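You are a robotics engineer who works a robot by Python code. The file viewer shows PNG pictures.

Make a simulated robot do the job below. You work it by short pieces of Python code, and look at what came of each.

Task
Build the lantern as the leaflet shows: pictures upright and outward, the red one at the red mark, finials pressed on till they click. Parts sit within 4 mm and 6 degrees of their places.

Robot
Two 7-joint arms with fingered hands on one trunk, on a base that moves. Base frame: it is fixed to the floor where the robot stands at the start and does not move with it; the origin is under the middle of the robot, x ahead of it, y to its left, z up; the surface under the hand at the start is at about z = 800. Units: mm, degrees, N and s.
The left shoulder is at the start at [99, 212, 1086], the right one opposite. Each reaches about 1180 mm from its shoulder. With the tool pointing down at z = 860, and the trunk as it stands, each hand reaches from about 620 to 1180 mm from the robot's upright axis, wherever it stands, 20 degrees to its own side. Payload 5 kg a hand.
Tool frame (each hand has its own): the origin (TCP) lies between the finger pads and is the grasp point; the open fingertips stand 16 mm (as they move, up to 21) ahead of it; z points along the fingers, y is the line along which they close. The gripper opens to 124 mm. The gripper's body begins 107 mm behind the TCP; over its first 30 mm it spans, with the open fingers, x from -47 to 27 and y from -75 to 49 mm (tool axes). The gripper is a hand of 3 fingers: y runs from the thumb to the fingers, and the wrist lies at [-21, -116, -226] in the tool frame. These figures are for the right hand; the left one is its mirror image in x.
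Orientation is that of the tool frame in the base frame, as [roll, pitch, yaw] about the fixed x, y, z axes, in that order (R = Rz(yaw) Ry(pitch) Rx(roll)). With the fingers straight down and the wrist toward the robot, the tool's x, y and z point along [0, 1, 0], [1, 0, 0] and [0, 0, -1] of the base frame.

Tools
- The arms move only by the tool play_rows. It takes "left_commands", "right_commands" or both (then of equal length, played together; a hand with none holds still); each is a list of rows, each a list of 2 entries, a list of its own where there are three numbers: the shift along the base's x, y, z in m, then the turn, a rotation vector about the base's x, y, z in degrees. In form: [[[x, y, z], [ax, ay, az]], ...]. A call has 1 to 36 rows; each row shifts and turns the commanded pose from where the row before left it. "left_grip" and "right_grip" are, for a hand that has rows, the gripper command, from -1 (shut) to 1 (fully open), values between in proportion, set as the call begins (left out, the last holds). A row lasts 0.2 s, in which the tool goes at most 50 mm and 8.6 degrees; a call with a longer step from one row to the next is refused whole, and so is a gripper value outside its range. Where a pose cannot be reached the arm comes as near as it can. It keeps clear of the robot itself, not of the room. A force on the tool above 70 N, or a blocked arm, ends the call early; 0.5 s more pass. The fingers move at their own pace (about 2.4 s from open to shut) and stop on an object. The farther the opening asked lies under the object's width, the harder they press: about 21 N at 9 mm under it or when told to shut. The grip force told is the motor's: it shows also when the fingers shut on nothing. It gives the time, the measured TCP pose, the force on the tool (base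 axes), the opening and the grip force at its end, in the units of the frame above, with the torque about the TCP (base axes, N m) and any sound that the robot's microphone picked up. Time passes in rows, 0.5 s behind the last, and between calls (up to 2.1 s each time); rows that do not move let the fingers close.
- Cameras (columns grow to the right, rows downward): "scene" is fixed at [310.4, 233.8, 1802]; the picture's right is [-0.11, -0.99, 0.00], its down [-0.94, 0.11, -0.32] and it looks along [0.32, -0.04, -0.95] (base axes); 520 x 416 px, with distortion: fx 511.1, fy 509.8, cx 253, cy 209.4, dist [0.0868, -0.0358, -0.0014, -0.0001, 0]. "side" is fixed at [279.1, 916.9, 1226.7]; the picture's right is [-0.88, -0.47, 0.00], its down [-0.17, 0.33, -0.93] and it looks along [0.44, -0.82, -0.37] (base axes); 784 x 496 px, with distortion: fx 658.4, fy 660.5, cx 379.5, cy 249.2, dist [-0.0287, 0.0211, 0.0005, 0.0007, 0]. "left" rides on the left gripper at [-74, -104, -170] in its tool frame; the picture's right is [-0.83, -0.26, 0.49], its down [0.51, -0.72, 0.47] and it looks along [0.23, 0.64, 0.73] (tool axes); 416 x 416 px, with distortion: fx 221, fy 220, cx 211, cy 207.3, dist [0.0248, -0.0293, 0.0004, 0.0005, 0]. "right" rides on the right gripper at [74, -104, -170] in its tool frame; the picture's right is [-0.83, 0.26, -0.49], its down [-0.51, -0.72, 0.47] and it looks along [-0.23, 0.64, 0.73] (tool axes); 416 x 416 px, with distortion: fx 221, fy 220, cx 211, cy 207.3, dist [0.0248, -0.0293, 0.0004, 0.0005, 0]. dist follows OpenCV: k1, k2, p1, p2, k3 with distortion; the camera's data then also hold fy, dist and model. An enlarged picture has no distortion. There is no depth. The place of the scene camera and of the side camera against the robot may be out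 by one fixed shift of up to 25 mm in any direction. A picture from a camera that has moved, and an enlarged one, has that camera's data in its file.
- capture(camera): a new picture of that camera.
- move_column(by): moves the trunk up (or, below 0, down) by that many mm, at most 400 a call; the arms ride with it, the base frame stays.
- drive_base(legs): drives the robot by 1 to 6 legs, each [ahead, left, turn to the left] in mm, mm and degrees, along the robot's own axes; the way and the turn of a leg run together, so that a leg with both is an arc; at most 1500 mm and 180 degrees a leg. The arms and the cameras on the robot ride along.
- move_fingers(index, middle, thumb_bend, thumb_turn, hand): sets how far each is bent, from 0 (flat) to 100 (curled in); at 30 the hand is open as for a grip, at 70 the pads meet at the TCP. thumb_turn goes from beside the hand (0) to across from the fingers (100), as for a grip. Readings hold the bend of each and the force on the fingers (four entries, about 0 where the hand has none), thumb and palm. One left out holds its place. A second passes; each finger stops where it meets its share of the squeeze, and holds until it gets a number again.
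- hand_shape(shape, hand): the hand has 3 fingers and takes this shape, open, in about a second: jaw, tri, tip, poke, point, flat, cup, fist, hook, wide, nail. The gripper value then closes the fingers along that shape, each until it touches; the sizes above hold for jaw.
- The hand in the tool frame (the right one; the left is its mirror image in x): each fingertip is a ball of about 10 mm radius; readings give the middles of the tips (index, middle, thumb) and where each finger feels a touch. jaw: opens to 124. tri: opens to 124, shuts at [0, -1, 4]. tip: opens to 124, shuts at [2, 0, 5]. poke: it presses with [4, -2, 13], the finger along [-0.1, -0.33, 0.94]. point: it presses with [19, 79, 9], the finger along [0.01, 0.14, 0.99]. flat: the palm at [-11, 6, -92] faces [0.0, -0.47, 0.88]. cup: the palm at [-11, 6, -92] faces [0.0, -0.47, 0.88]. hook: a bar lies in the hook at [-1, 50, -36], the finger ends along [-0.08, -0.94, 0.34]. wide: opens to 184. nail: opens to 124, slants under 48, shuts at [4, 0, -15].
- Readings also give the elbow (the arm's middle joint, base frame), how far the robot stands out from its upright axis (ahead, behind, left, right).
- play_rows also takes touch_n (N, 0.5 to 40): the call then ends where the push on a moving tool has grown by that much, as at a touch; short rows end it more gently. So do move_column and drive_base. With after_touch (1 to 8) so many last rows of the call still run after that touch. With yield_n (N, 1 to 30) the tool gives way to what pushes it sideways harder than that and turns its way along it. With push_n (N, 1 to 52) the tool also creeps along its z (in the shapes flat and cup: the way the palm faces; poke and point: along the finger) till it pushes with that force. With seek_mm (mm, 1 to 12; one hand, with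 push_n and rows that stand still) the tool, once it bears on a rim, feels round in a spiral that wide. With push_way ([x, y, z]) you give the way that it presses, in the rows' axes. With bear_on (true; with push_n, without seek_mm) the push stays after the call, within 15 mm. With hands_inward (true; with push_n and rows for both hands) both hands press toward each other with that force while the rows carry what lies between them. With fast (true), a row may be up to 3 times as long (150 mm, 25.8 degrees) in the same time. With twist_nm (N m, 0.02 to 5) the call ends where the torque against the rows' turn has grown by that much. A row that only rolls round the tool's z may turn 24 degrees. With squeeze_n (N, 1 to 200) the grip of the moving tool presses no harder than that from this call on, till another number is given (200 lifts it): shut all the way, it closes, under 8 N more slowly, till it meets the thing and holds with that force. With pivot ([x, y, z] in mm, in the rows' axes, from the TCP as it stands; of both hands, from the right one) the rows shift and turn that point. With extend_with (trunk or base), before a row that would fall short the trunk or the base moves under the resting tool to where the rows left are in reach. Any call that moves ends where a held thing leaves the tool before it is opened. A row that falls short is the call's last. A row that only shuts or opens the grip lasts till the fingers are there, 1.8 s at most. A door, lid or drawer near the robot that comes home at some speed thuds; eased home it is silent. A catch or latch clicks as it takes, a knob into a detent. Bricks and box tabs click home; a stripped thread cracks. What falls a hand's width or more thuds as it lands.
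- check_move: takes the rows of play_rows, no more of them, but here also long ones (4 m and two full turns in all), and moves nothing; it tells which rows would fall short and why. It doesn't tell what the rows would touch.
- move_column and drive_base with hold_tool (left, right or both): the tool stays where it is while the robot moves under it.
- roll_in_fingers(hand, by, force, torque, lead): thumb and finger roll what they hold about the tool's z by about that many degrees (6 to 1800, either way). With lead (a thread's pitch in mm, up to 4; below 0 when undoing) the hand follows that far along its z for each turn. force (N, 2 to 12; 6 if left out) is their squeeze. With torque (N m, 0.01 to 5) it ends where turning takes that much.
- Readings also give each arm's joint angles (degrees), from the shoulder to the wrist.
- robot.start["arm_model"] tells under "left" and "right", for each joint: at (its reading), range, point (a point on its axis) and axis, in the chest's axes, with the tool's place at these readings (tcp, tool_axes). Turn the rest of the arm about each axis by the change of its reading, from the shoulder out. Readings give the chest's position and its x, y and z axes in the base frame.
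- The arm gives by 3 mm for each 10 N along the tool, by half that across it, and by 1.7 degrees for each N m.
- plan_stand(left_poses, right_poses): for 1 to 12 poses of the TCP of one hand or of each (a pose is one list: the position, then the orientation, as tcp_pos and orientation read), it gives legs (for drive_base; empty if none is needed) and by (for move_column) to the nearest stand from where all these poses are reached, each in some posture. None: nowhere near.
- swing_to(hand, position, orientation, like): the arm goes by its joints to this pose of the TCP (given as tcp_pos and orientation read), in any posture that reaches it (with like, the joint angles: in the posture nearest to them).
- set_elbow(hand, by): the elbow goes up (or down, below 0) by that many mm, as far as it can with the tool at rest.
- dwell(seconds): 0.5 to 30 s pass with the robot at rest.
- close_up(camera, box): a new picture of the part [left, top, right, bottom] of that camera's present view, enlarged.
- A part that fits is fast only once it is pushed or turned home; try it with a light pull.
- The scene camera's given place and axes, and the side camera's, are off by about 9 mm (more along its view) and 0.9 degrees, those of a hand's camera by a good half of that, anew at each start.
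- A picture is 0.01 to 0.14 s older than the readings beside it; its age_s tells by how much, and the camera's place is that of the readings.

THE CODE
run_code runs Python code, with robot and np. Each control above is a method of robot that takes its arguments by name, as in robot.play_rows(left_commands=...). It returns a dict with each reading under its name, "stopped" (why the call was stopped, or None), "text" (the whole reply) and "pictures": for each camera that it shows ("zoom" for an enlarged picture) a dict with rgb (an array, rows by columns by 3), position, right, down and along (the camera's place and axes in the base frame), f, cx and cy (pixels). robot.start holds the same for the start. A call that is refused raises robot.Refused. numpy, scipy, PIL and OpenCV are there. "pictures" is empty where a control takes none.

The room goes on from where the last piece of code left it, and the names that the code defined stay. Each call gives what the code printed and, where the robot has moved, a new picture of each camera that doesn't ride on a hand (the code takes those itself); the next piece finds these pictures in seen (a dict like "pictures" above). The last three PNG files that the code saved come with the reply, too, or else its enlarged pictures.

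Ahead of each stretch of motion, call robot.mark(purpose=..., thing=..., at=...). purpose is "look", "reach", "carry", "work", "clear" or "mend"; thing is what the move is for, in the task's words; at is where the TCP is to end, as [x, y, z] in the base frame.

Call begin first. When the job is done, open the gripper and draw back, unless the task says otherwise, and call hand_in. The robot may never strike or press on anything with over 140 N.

Request:
begin()

```text
The code runs in /workdir/runs/start0.
time: 0.0
left_tcp_pos: [469.4, 488.5, 1135.7]
left_orientation: [180.0, 0.0, 90.0]
left_wrist_force: [-0.2, -0.4, 0.1]
left_wrist_torque: [-0.03, 0.0, -0.01]
left_width: 123.6
left_gripper_force: 0.2
left_shape: jaw
left_bend: [30.0, 30.0, 30.0, 97.0]
left_finger forces: [0.1, 0.1, 0.0, 0.0, 0.0, 0.1]
left_fingertips: [[-8.4, 70.8, 3.9], [15.8, 70.4, 5.7], [0.5, -72.1, 2.5]]
left_joint angles: [32.2, 80.1, 55.3, 126.7, 92.3, -105.6, 29.5]
left_elbow: [113.6, 686.9, 1032.0]
right_tcp_pos: [726.6, -99.5, 1055.4]
right_orientation: [179.9, -0.1, 90.0]
right_wrist_force: [0.5, 0.7, -0.4]
right_wrist_torque: [0.01, 0.03, -0.04]
right_width: 123.7
right_gripper_force: 0.0
right_shape: jaw
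right_bend: [30.0, 30.0, 30.0, 97.0]
right_finger forces: [0.1, 0.0, 0.0, 0.1, 0.0, 0.0]
right_fingertips: [[9.1, 71.6, 4.1], [-16.3, 71.4, 4.9], [0.3, -72.4, 1.2]]
right_joint angles: [110.0, 31.8, -43.0, 115.1, 52.4, -115.2, 55.7]
right_elbow: [507.7, -442.6, 995.2]
trunk travel left (down, up): [-275.0, 288.0]
robot x, y, heading: [1.0, 1.6, 0.2]
stands out: [822.0, 297.0, 771.0, 536.0]
chest position: [82.5, 0.4, 1097.5]
chest axes: [[0.8074, 0.0, -0.59], [0.0, 1.0, 0.0], [0.59, 0.0, 0.8074]]
at 0 s; pictures: scene, side
```

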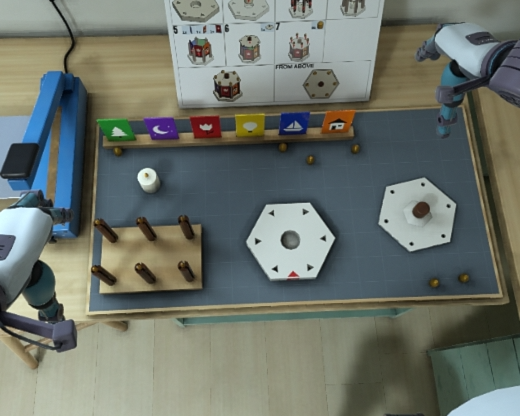

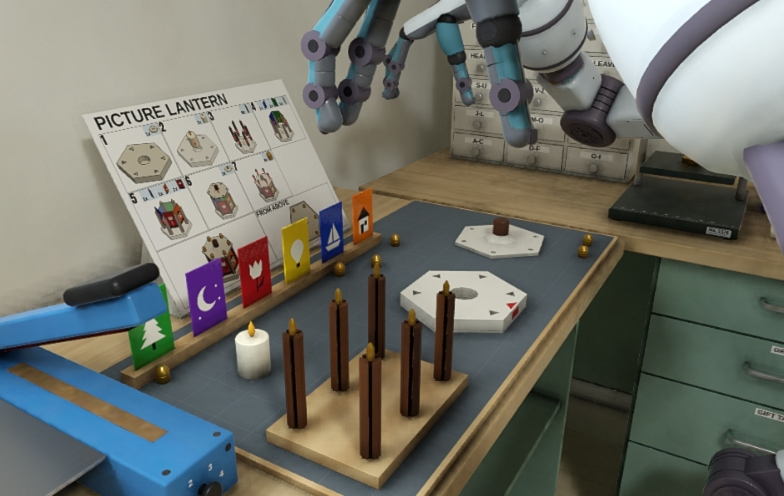

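```python
from PIL import Image
import cv2
def save(p,name):
    Image.fromarray(np.asarray(p['rgb']).astype(np.uint8)).save(name)
print(robot.start.keys())
r=robot.close_up(camera='side',box=[80,70,350,320]); z=r['pictures']['zoom']; print(z['rgb'].shape, {k:v for k,v in z.items() if k!='rgb'}); save(z,'a.png')
r=robot.close_up(camera='scene',box=[160,0,390,115]); z=r['pictures']['zoom']; print(z['rgb'].shape); save(z,'b.png')
print(robot.start['arm_model'])
```

```text
dict_keys(['stopped', 'text', 'time', 'left_tcp_pos', 'left_orientation', 'left_wrist_force', 'left_wrist_torque', 'left_width', 'left_gripper_force', 'left_shape', 'left_bend', 'left_finger forces', 'left_fingertips', 'left_joint angles', 'left_elbow', 'right_tcp_pos', 'right_orientation', 'right_wrist_force', 'right_wrist_torque', 'right_width', 'right_gripper_force', 'right_shape', 'right_bend', 'right_finger forces', 'right_fingertips', 'right_joint angles', 'right_elbow', 'trunk travel left (down, up)', 'robot x, y, heading', 'stands out', 'chest position', 'chest axes', 'pictures', 'arm_model'])
(501, 784, 3) {'position': array([ 279.1,  916.9, 1226.7]), 'right': array([-0.8823, -0.4706,  0.    ]), 'down': array([-0.1744,  0.327 , -0.9288]), 'along': array([ 0.4371, -0.8195, -0.3707]), 'f': 1314.9, 'cx': 722.8, 'cy': 359.5, 'age_s': 0.112}
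(417, 520, 3)
{'left': {'at': [32.23, 80.08, 55.32, 126.65, 92.29, -105.64, 29.51], 'range': [[-66.0, 170.0], [-23.0, 147.0], [-147.0, 147.0], [2.0, 144.0], [-164.0, 164.0], [-115.0, 115.0], [-172.0, 172.0]], 'point': [[20.0, 127.9, 0.0], [20.0, 211.7, 0.0], [33.2, 353.1, -20.9], [65.7, 688.1, -34.2], [67.3, 652.4, 107.1], [62.7, 510.0, 371.4], [115.3, 510.0, 355.5]], 'axis': [[0.0, -1.0, 0.0], [0.8459, 0.0, 0.5333], [-0.0919, -0.985, 0.1458], [0.9945, -0.0981, -0.0356], [0.0152, 0.4744, -0.8802], [-0.1428, -0.8702, -0.4715], [-0.9571, 0.0001, 0.2897]], 'slides': [False, False, False, False, False, False, False], 'tcp': [289.2, 488.6, 257.7], 'tool_axes': [[0.0001, 1.0, 0.0], [0.8074, -0.0001, 0.59], [0.59, -0.0001, -0.8074]]}, 'right': {'at': [109.95, 31.81, -42.96, 115.05, 52.39, -115.17, 55.73], 'range': [[-66.0, 170.0], [-23.0, 147.0], [-147.0, 147.0], [2.0, 144.0], [-164.0, 164.0], [-115.0, 115.0], [-172.0, 172.0]], 'point': [[20.0, -128.0, 0.0], [20.0, -211.7, 0.0], [134.6, -287.4, 41.6], [405.3, -443.1, 167.8], [396.1, -345.7, 276.0], [318.4, -121.2, 459.6], [371.1, -121.2, 443.6]], 'axis': [[0.0, -1.0, 0.0], [0.3412, 0.0, -0.94], [0.7988, -0.5271, 0.29], [-0.5951, -0.6219, 0.509], [-0.2586, 0.7478, 0.6115], [0.2396, -0.5636, 0.7906], [0.957, -0.0004, -0.2902]], 'slides': [False, False, False, False, False, False, False], 'tcp': [544.9, -99.9, 345.7], 'tool_axes': [[0.0005, 1.0, 0.0005], [0.8077, -0.0007, 0.5896], [0.5896, 0.0001, -0.8077]]}}
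at 0 s; pictures: a.png, b.png
```

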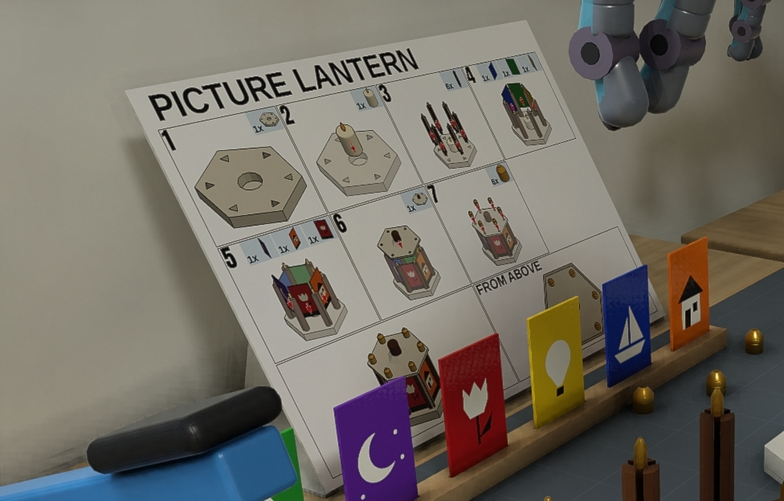

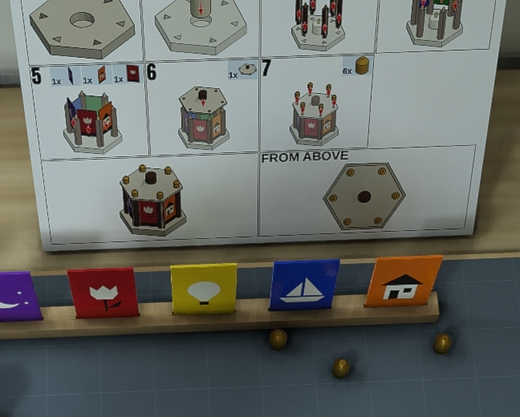

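```python
def zoom(cam,box,name=None,up=1):
    r=robot.close_up(camera=cam,box=box); z=r['pictures']['zoom']
    if name:
        im=Image.fromarray(np.asarray(z['rgb']).astype(np.uint8))
        if up!=1: im=im.resize((int(im.width*up),int(im.height*up)),Image.LANCZOS)
        im.save(name)
    return z
zoom('side',[220,85,330,155],'a.png',1.5)
zoom('side',[140,165,260,245],'b.png',1.5)
zoom('scene',[170,20,250,105],'c.png',2)
```

```text
at 0 s; pictures: a.png, b.png, c.png
```

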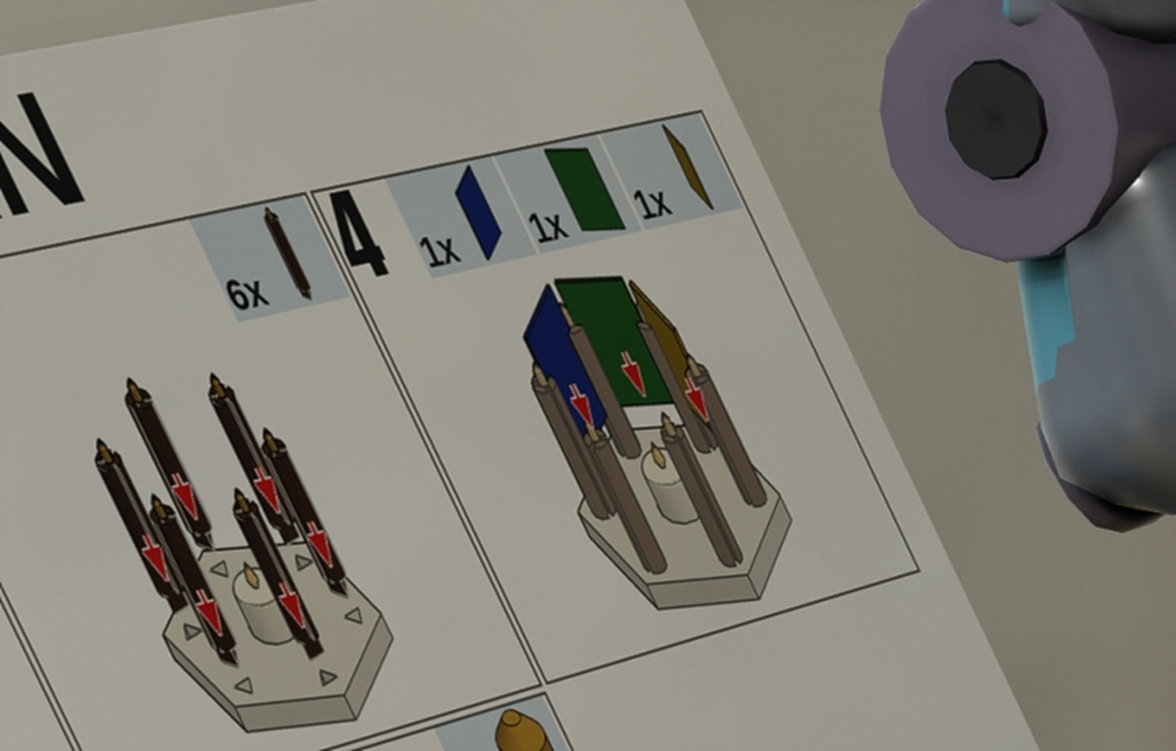

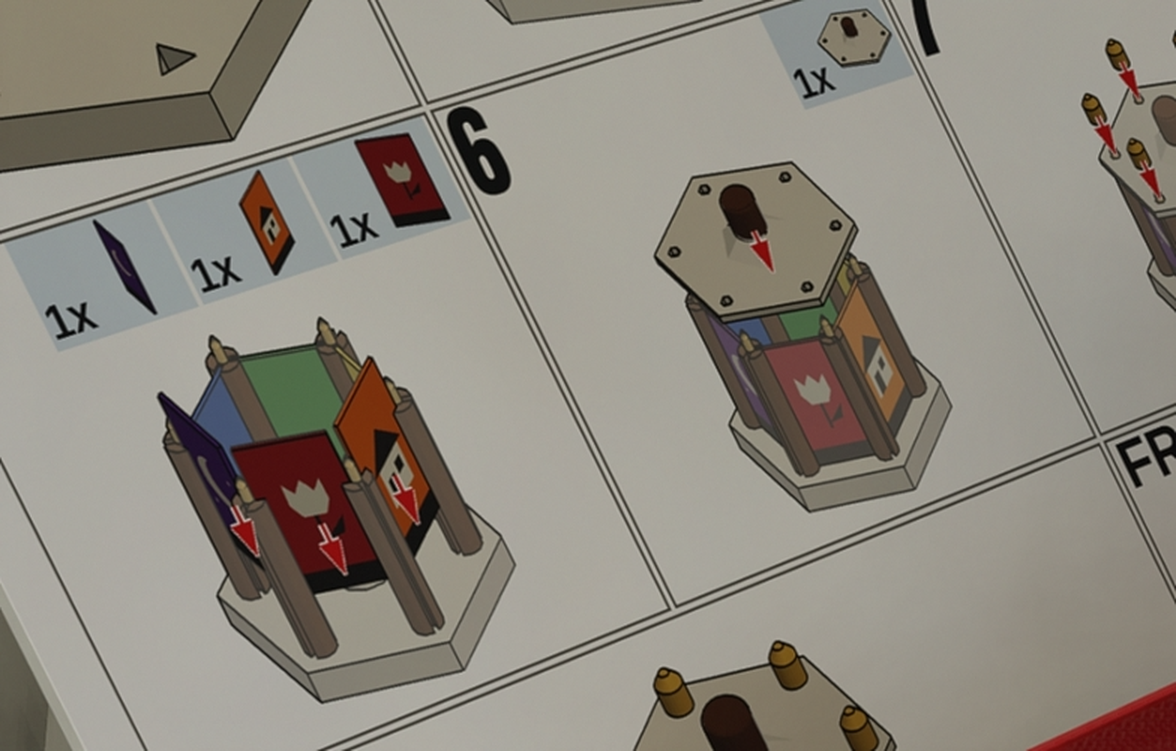

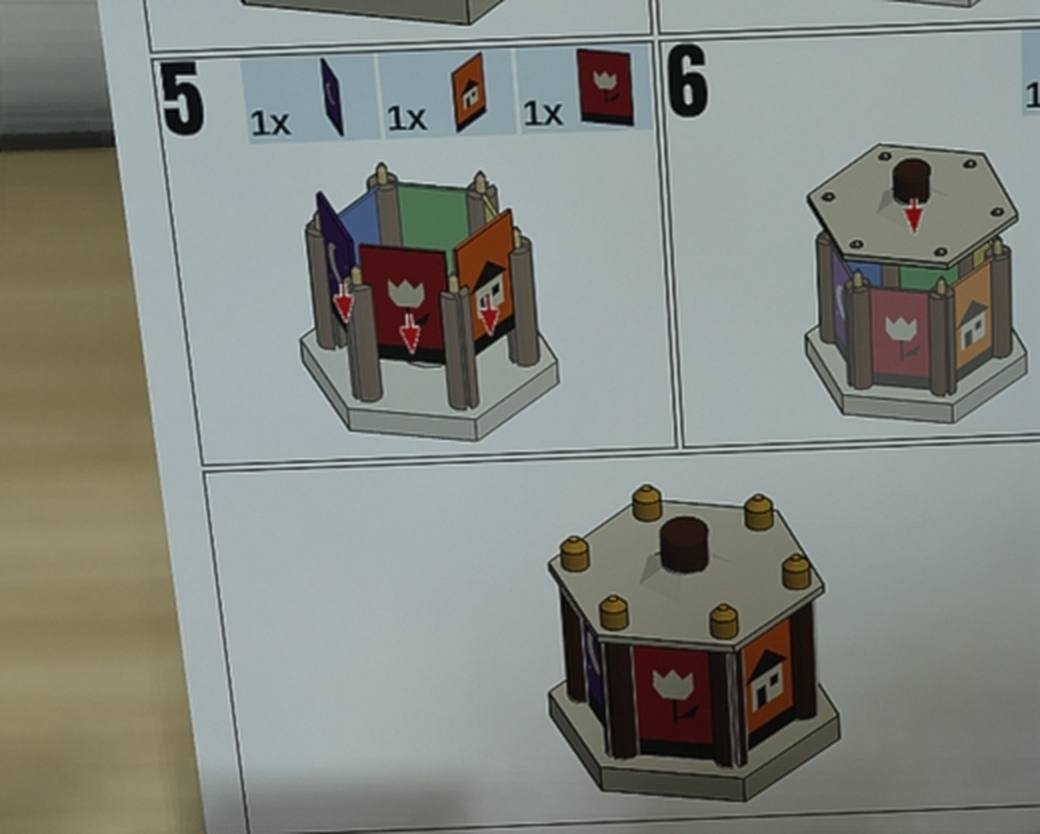

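```python
zoom('scene',[238,195,345,288],'a.png',2)
zoom('scene',[85,205,210,305],'b.png',2)
zoom('side',[255,245,480,490],'c.png',1.5)
```

```text
at 0 s; pictures: a.png, b.png, c.png
```

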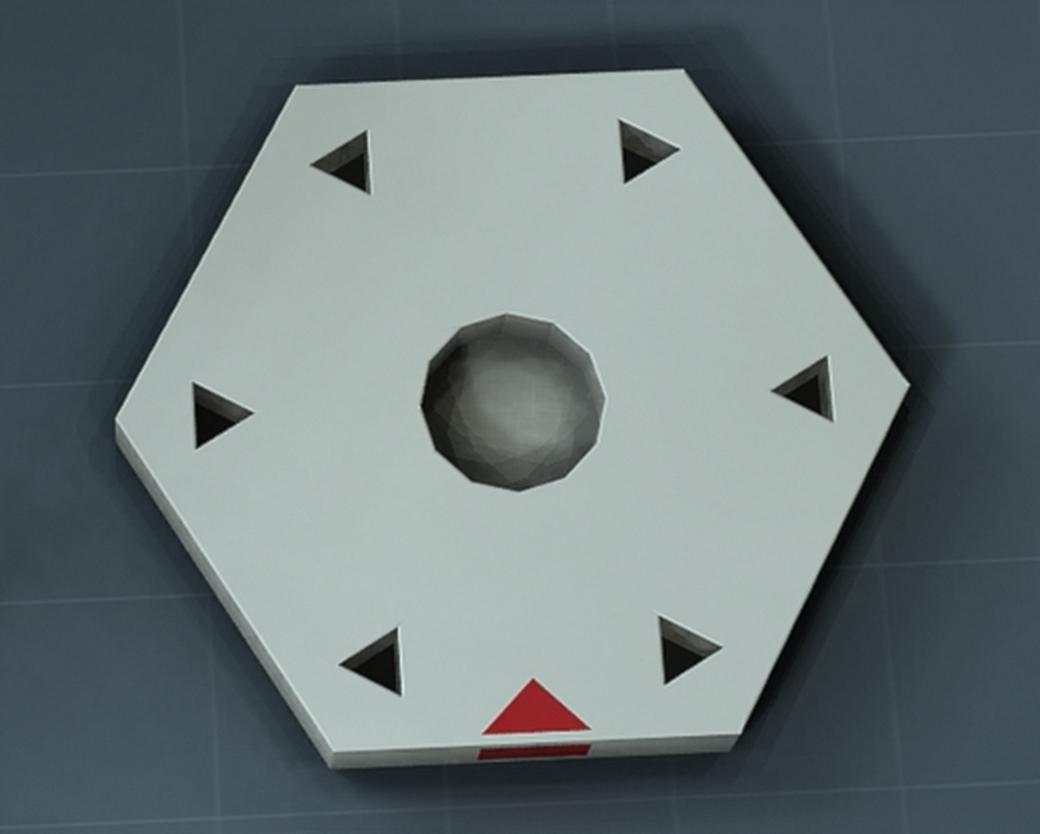

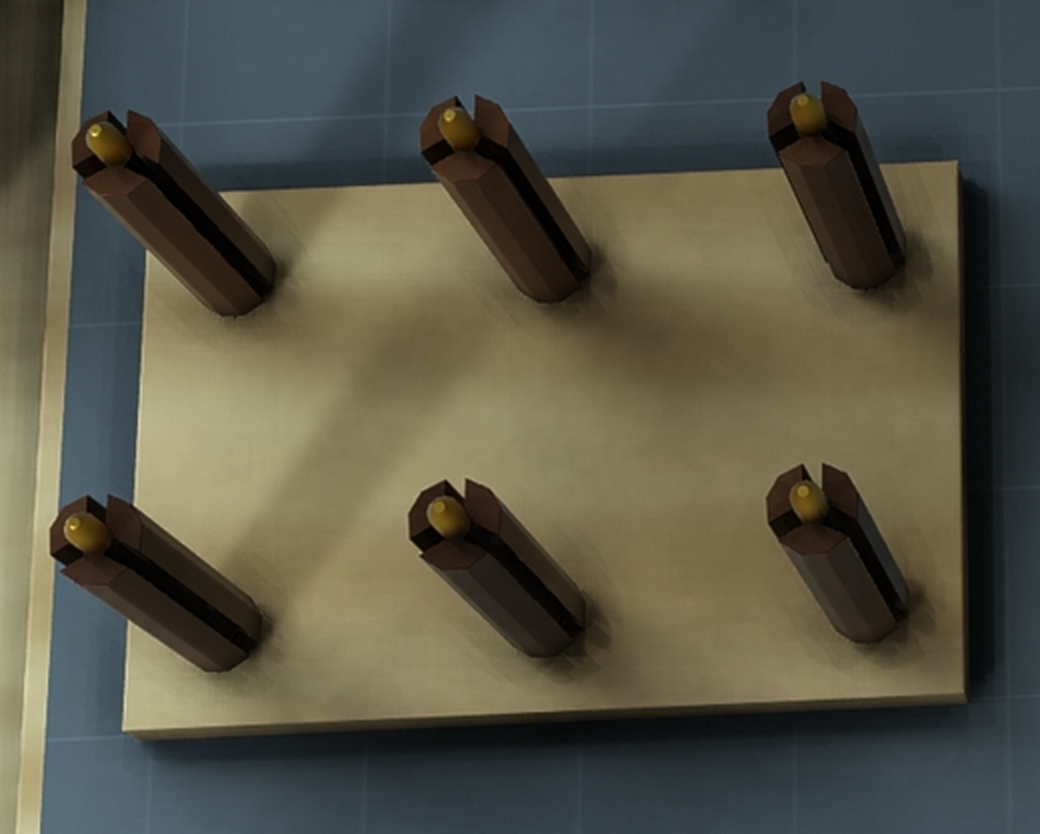

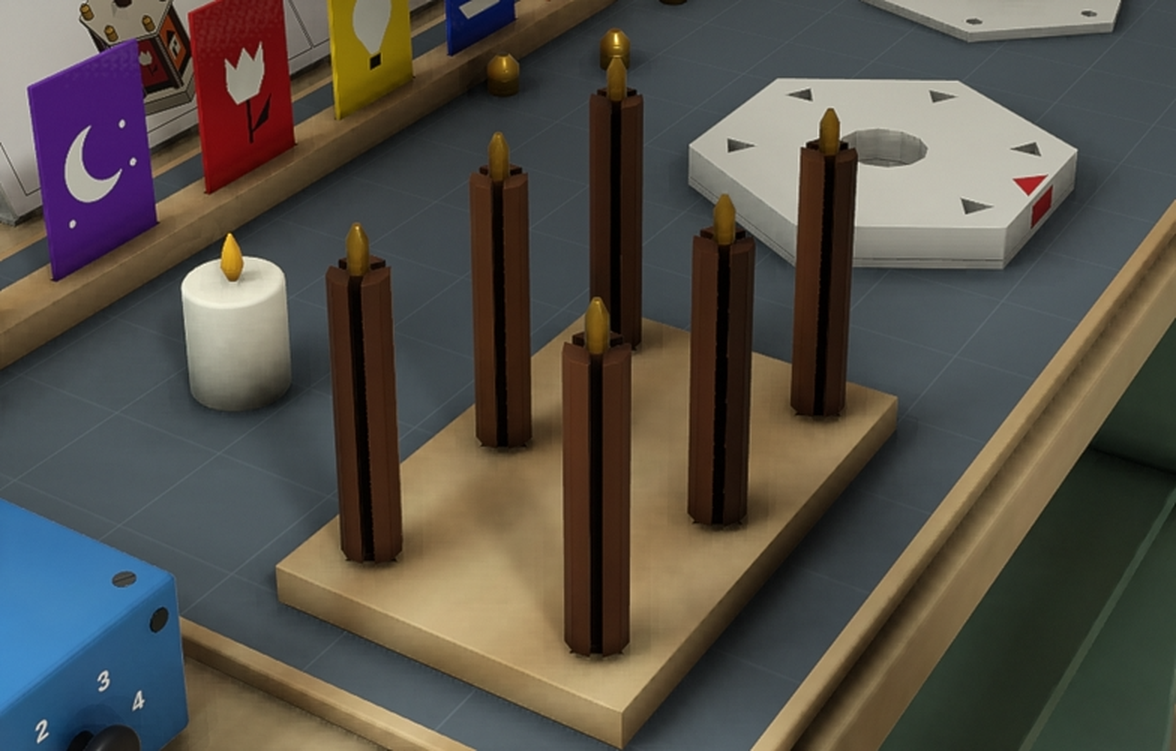

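```python
zoom('scene',[365,165,490,300],'a.png',2)
zoom('side',[440,200,610,275],'b.png',1.5)
zoom('side',[110,180,410,400],'c.png',1.5)
```

```text
at 0 s; pictures: a.png, b.png, c.png
```

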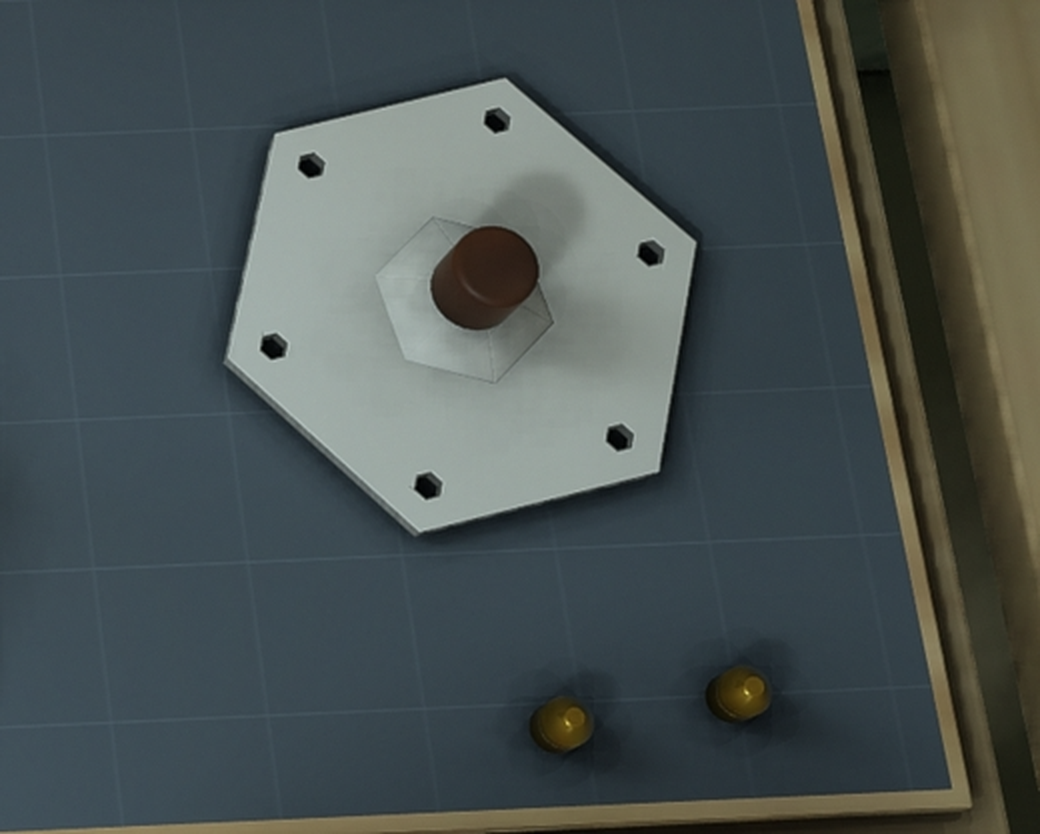

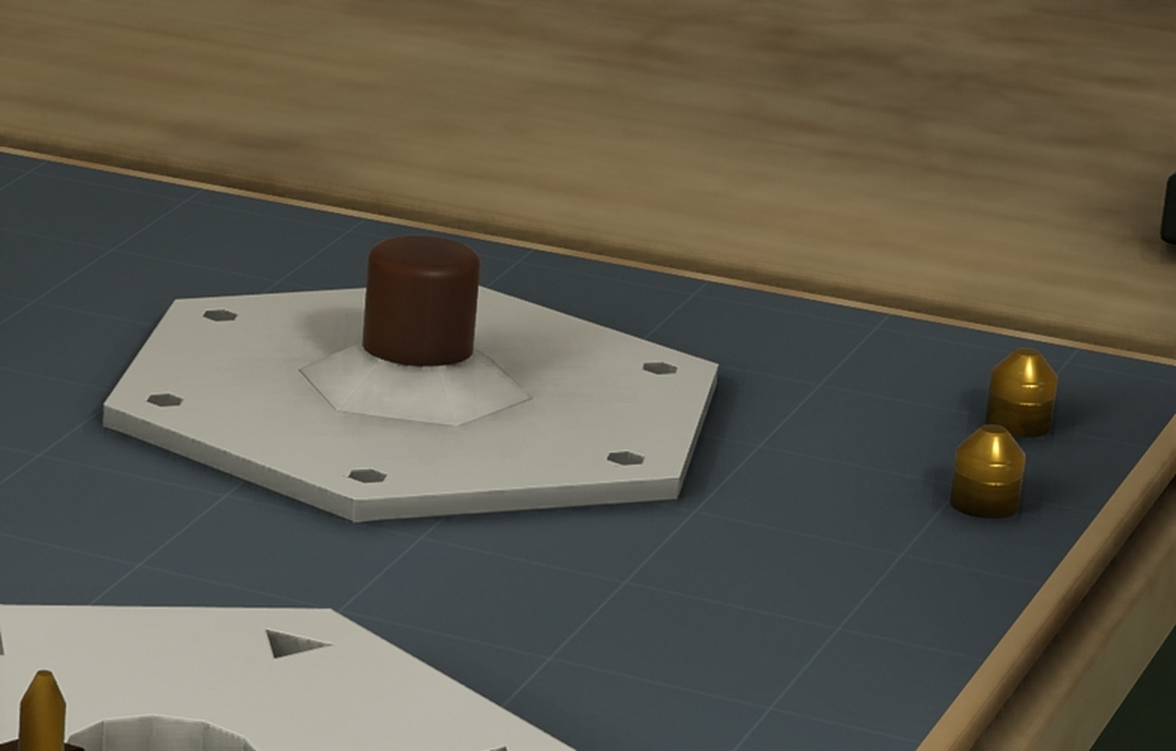

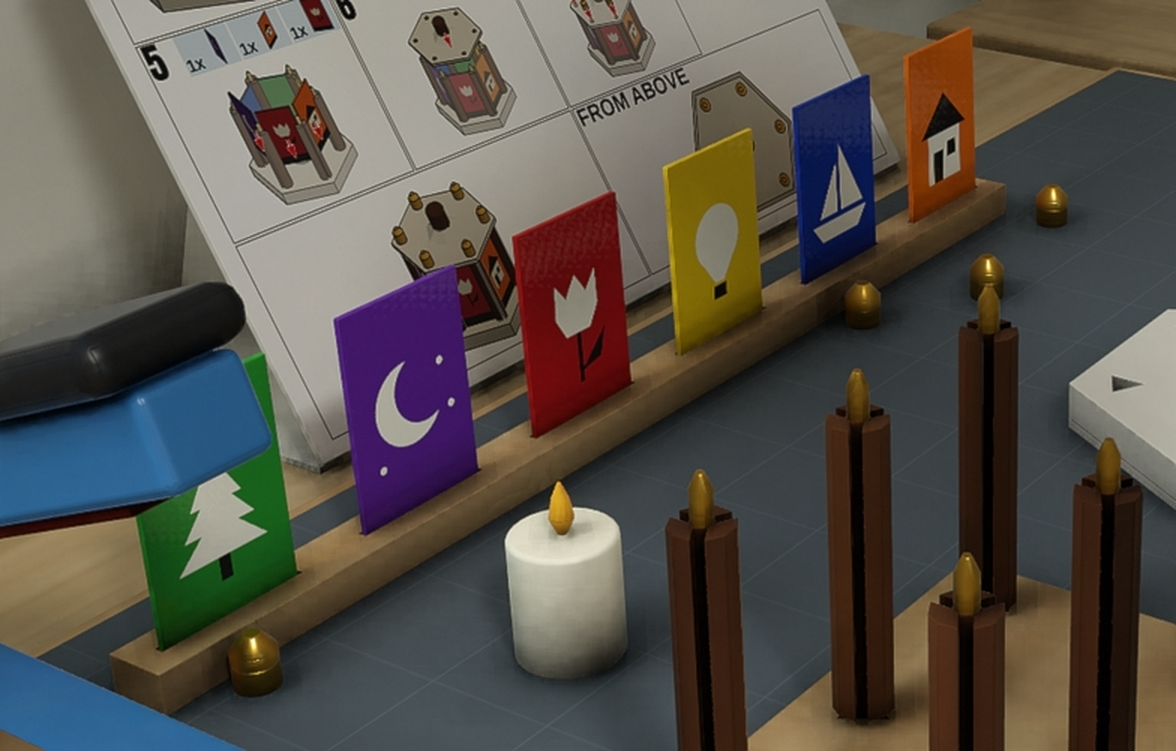

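```python
pl=robot.capture(camera='left'); pr=robot.capture(camera='right')
print(pl.keys()); 
L0=pl['pictures']['left']; R0=pr['pictures']['right']
for p in (L0,R0): print({k:v for k,v in p.items() if k!='rgb'})
def saveup(p,name,up=2):
    im=Image.fromarray(np.asarray(p['rgb']).astype(np.uint8)); im.resize((int(im.width*up),int(im.height*up)),Image.LANCZOS).save(name)
saveup(L0,'a.png'); saveup(R0,'b.png')
print({k:v for k,v in robot.start['pictures']['scene'].items() if k!='rgb'})
print({k:v for k,v in robot.start['pictures']['side'].items() if k!='rgb'})
zoom('scene',[90,95,370,205],'c.png',2.4)
```

```text
dict_keys(['stopped', 'text', 'taken', 'pictures'])
{'position': array([ 365.5,  414.7, 1305.2]), 'right': array([-0.2607, -0.8303, -0.4927]), 'down': array([-0.7218,  0.5065, -0.4716]), 'along': array([ 0.6412,  0.2326, -0.7314]), 'f': 221.0, 'cx': 211.0, 'cy': 207.3, 'fy': 220.0, 'dist': array([ 0.0248, -0.0293,  0.0004,  0.0005,  0.    ]), 'model': 'radial', 'age_s': 0.087}
{'position': array([ 622.2,  -25.2, 1227.4]), 'right': array([ 0.2618, -0.8305,  0.4917]), 'down': array([-0.7222, -0.5066, -0.471 ]), 'along': array([ 0.6402, -0.2317, -0.7324]), 'f': 221.0, 'cx': 211.0, 'cy': 207.3, 'fy': 220.0, 'dist': array([ 0.0248, -0.0293,  0.0004,  0.0005,  0.    ]), 'model': 'radial', 'age_s': 0.109}
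{'position': array([ 310.4,  233.8, 1802. ]), 'right': array([-0.111 , -0.9938,  0.    ]), 'down': array([-0.9425,  0.1053, -0.3172]), 'along': array([ 0.3152, -0.0352, -0.9484]), 'f': 511.1, 'cx': 253.0, 'cy': 209.4, 'fy': 509.8, 'dist': array([ 0.0868, -0.0358, -0.0014, -0.0001,  0.    ]), 'model': 'radial', 'age_s': 0.1}
{'position': array([ 279.1,  916.9, 1226.7]), 'right': array([-0.8823, -0.4706,  0.    ]), 'down': array([-0.1744,  0.327 , -0.9288]), 'along': array([ 0.4371, -0.8195, -0.3707]), 'f': 658.4, 'cx': 379.5, 'cy': 249.2, 'fy': 660.5, 'dist': array([-0.0287,  0.0211,  0.0005,  0.0007,  0.    ]), 'model': 'radial', 'age_s': 0.112}
at 0 s; pictures: a.png, b.png, c.png
```

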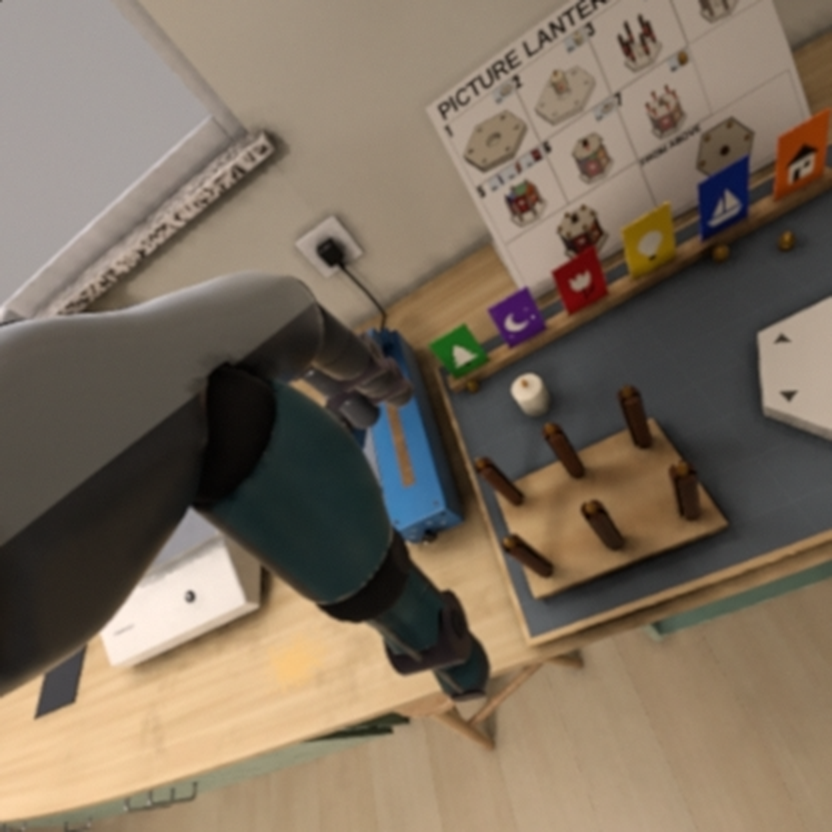

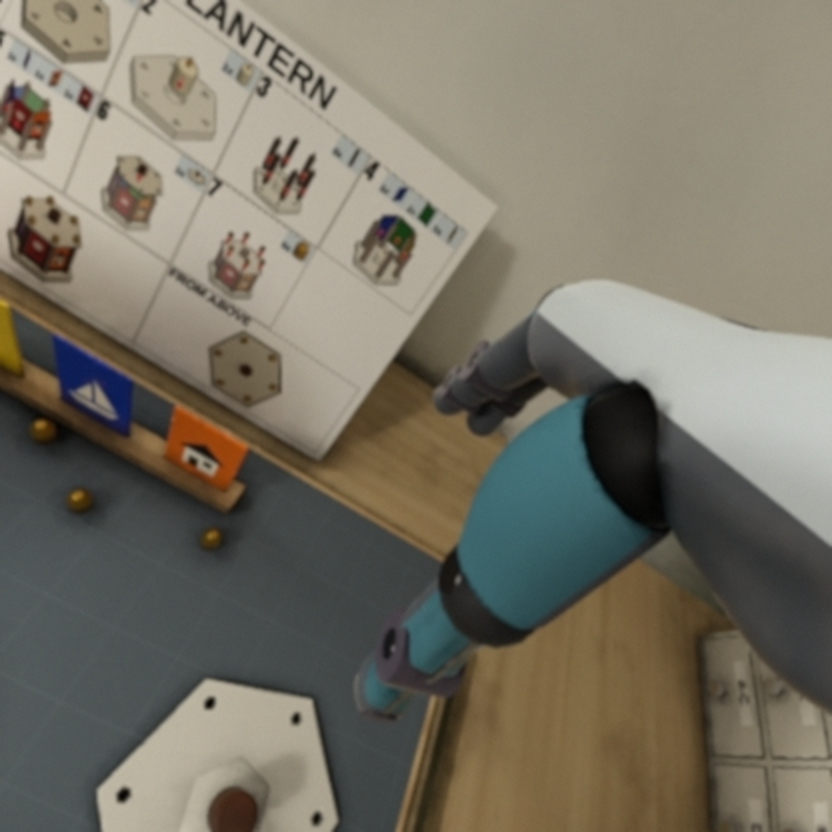

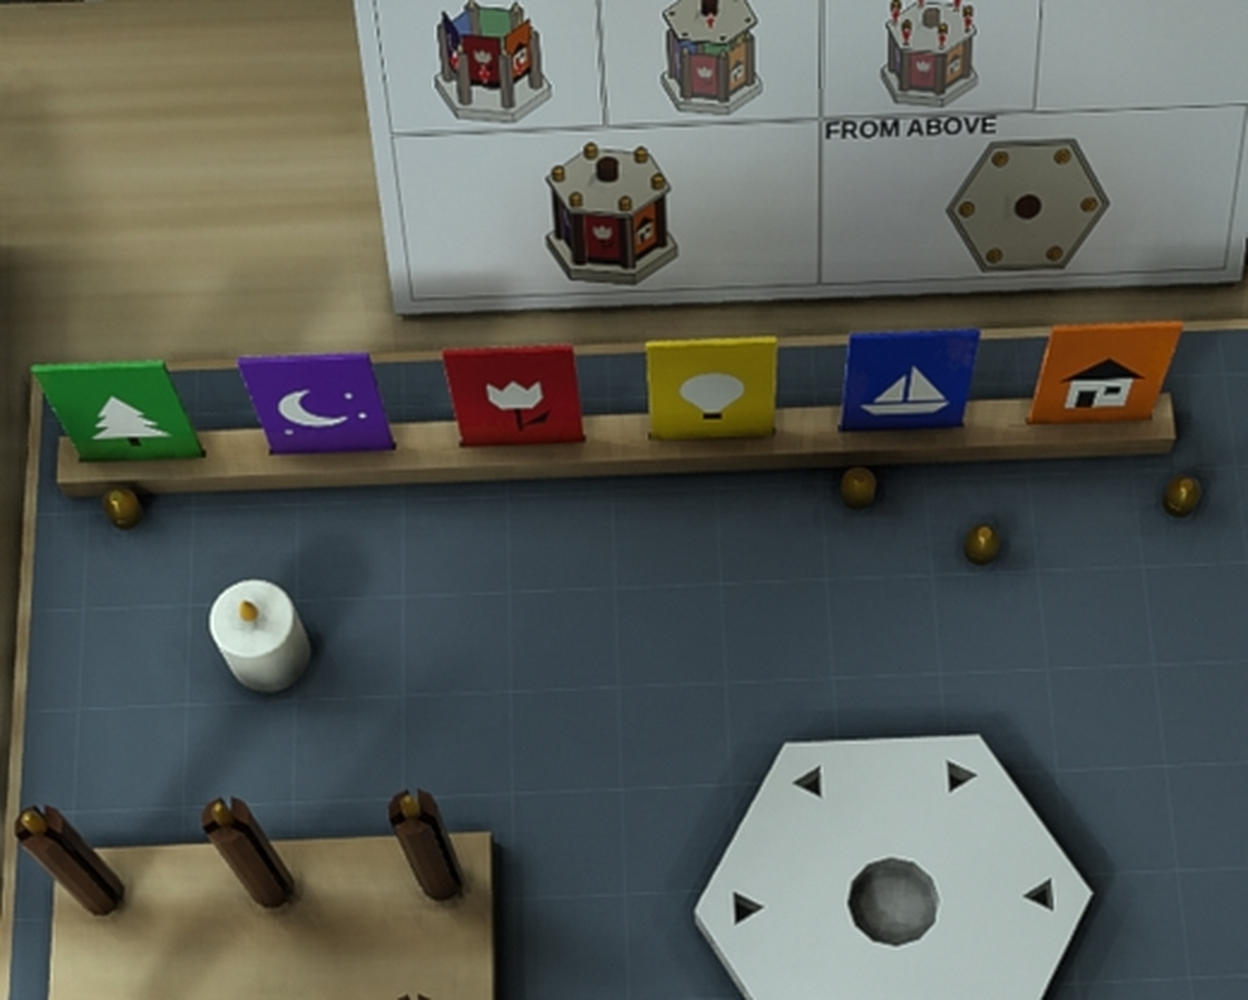

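```python
import numpy as np, pickle, time
from scipy.spatial.transform import Rotation as Rot
from scipy.optimize import least_squares
from scipy import ndimage as ndi
from PIL import ImageDraw
np.set_printoptions(precision=2,suppress=True,linewidth=160)
PICS={}
CORR={c:np.zeros(6) for c in ('scene','side','left','right')}   # shift (cam axes, mm), rotvec (cam axes, deg)
def Z(key,cam,box,name=None,up=1):
    z=zoom(cam,[int(round(b)) for b in box],name,up); z=dict(z); z['cam']=cam; z['up']=up; z['box']=box
    R=np.array([z['right'],z['down'],z['along']],float).T
    u,s,vt=np.linalg.svd(R); z['R']=u@vt; z['position']=np.array(z['position'],float)
    PICS[key]=z; return z
def campose(z,corr=None):
    c=(corr or CORR)[z['cam']]
    return z['position']+z['R']@c[:3], z['R']@Rot.from_rotvec(np.radians(c[3:])).as_matrix()
def proj(z,P,corr=None):
    p,R=campose(z,corr); q=(np.asarray(P,float)-p)@R
    return np.stack([z['f']*q[...,0]/q[...,2]+z['cx'], z.get('fy',z['f'])*q[...,1]/q[...,2]+z['cy']],-1)
def ray(z,uv,corr=None):
    p,R=campose(z,corr); d=R@np.array([(uv[0]-z['cx'])/z['f'],(uv[1]-z['cy'])/z.get('fy',z['f']),1]); return p,d/np.linalg.norm(d)
def un(z,uv): return (np.array(uv,float)+0.5)/z['up']-0.5
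def onz(z,uv,h):
    p,d=ray(z,uv); return p+d*(h-p[2])/d[2]
def tri(obs):
    A=np.zeros((3,3));b=np.zeros(3);rs=[]
    for z,uv in obs:
        p,d=ray(z,uv); M=np.eye(3)-np.outer(d,d); A+=M;b+=M@p; rs.append((p,M))
    X=np.linalg.solve(A,b); return X,[float(np.linalg.norm(M@(X-p))) for p,M in rs]
Z('sc_base','scene',[238,195,345,288],None,2)
Z('sc_posts','scene',[85,205,210,305],None,2)
Z('sc_lid','scene',[365,165,490,300],None,2)
Z('sc_pan','scene',[90,95,370,205],None,2.4)
Z('sd_posts','side',[255,245,480,490],None,1.5)
Z('sd_lid','side',[440,200,610,275],None,1.5)
Z('sd_pan','side',[110,180,410,400],None,1.5)
Z('sd_base','side',[395,255,535,340],'a.png',1.5)
Z('l_posts','left',[220,170,400,320],'b.png',2.5)
Z('r_lid','right',[0,200,216,416],'c.png',2.5)
for k,z in PICS.items(): print(k,{a:b for a,b in z.items() if a in('f','fy','cx','cy','along','position')},z['rgb'].shape)
```

```text
sc_base {'position': array([ 310.4,  233.8, 1802. ]), 'along': array([ 0.32, -0.04, -0.95]), 'f': 2290.6, 'cx': 88.0, 'cy': 64.7} (417, 520, 3)
sc_posts {'position': array([ 310.4,  233.8, 1802. ]), 'along': array([ 0.32, -0.04, -0.95]), 'f': 2134.3, 'cx': 697.0, 'cy': 18.2} (417, 520, 3)
sc_lid {'position': array([ 310.4,  233.8, 1802. ]), 'along': array([ 0.32, -0.04, -0.95]), 'f': 1584.6, 'cx': -274.1, 'cy': 137.0} (417, 520, 3)
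sc_pan {'position': array([ 310.4,  233.8, 1802. ]), 'along': array([ 0.32, -0.04, -0.95]), 'f': 955.7, 'cx': 302.1, 'cy': 319.2} (417, 520, 3)
sd_posts {'position': array([ 279.1,  916.9, 1226.7]), 'along': array([ 0.44, -0.82, -0.37]), 'f': 1346.3, 'cx': 416.7, 'cy': 8.5} (501, 784, 3)
sd_lid {'position': array([ 279.1,  916.9, 1226.7]), 'along': array([ 0.44, -0.82, -0.37]), 'f': 3026.8, 'cx': -278.4, 'cy': 304.4} (501, 784, 3)
sd_pan {'position': array([ 279.1,  916.9, 1226.7]), 'along': array([ 0.44, -0.82, -0.37]), 'f': 1496.6, 'cx': 665.4, 'cy': 157.7} (501, 784, 3)
sd_base {'position': array([ 279.1,  916.9, 1226.7]), 'along': array([ 0.44, -0.82, -0.37]), 'f': 3680.9, 'cx': -86.7, 'cy': -18.8} (501, 784, 3)
l_posts {'position': array([ 365.5,  414.7, 1305.2]), 'along': array([ 0.64,  0.23, -0.73]), 'f': 509.2, 'cx': -20.7, 'cy': 120.3} (416, 416, 3)
r_lid {'position': array([ 622.2,  -25.2, 1227.4]), 'along': array([ 0.64, -0.23, -0.73]), 'f': 389.9, 'cx': 405.9, 'cy': 13.0} (416, 416, 3)
at 0 s; pictures: a.png, b.png, c.png
```

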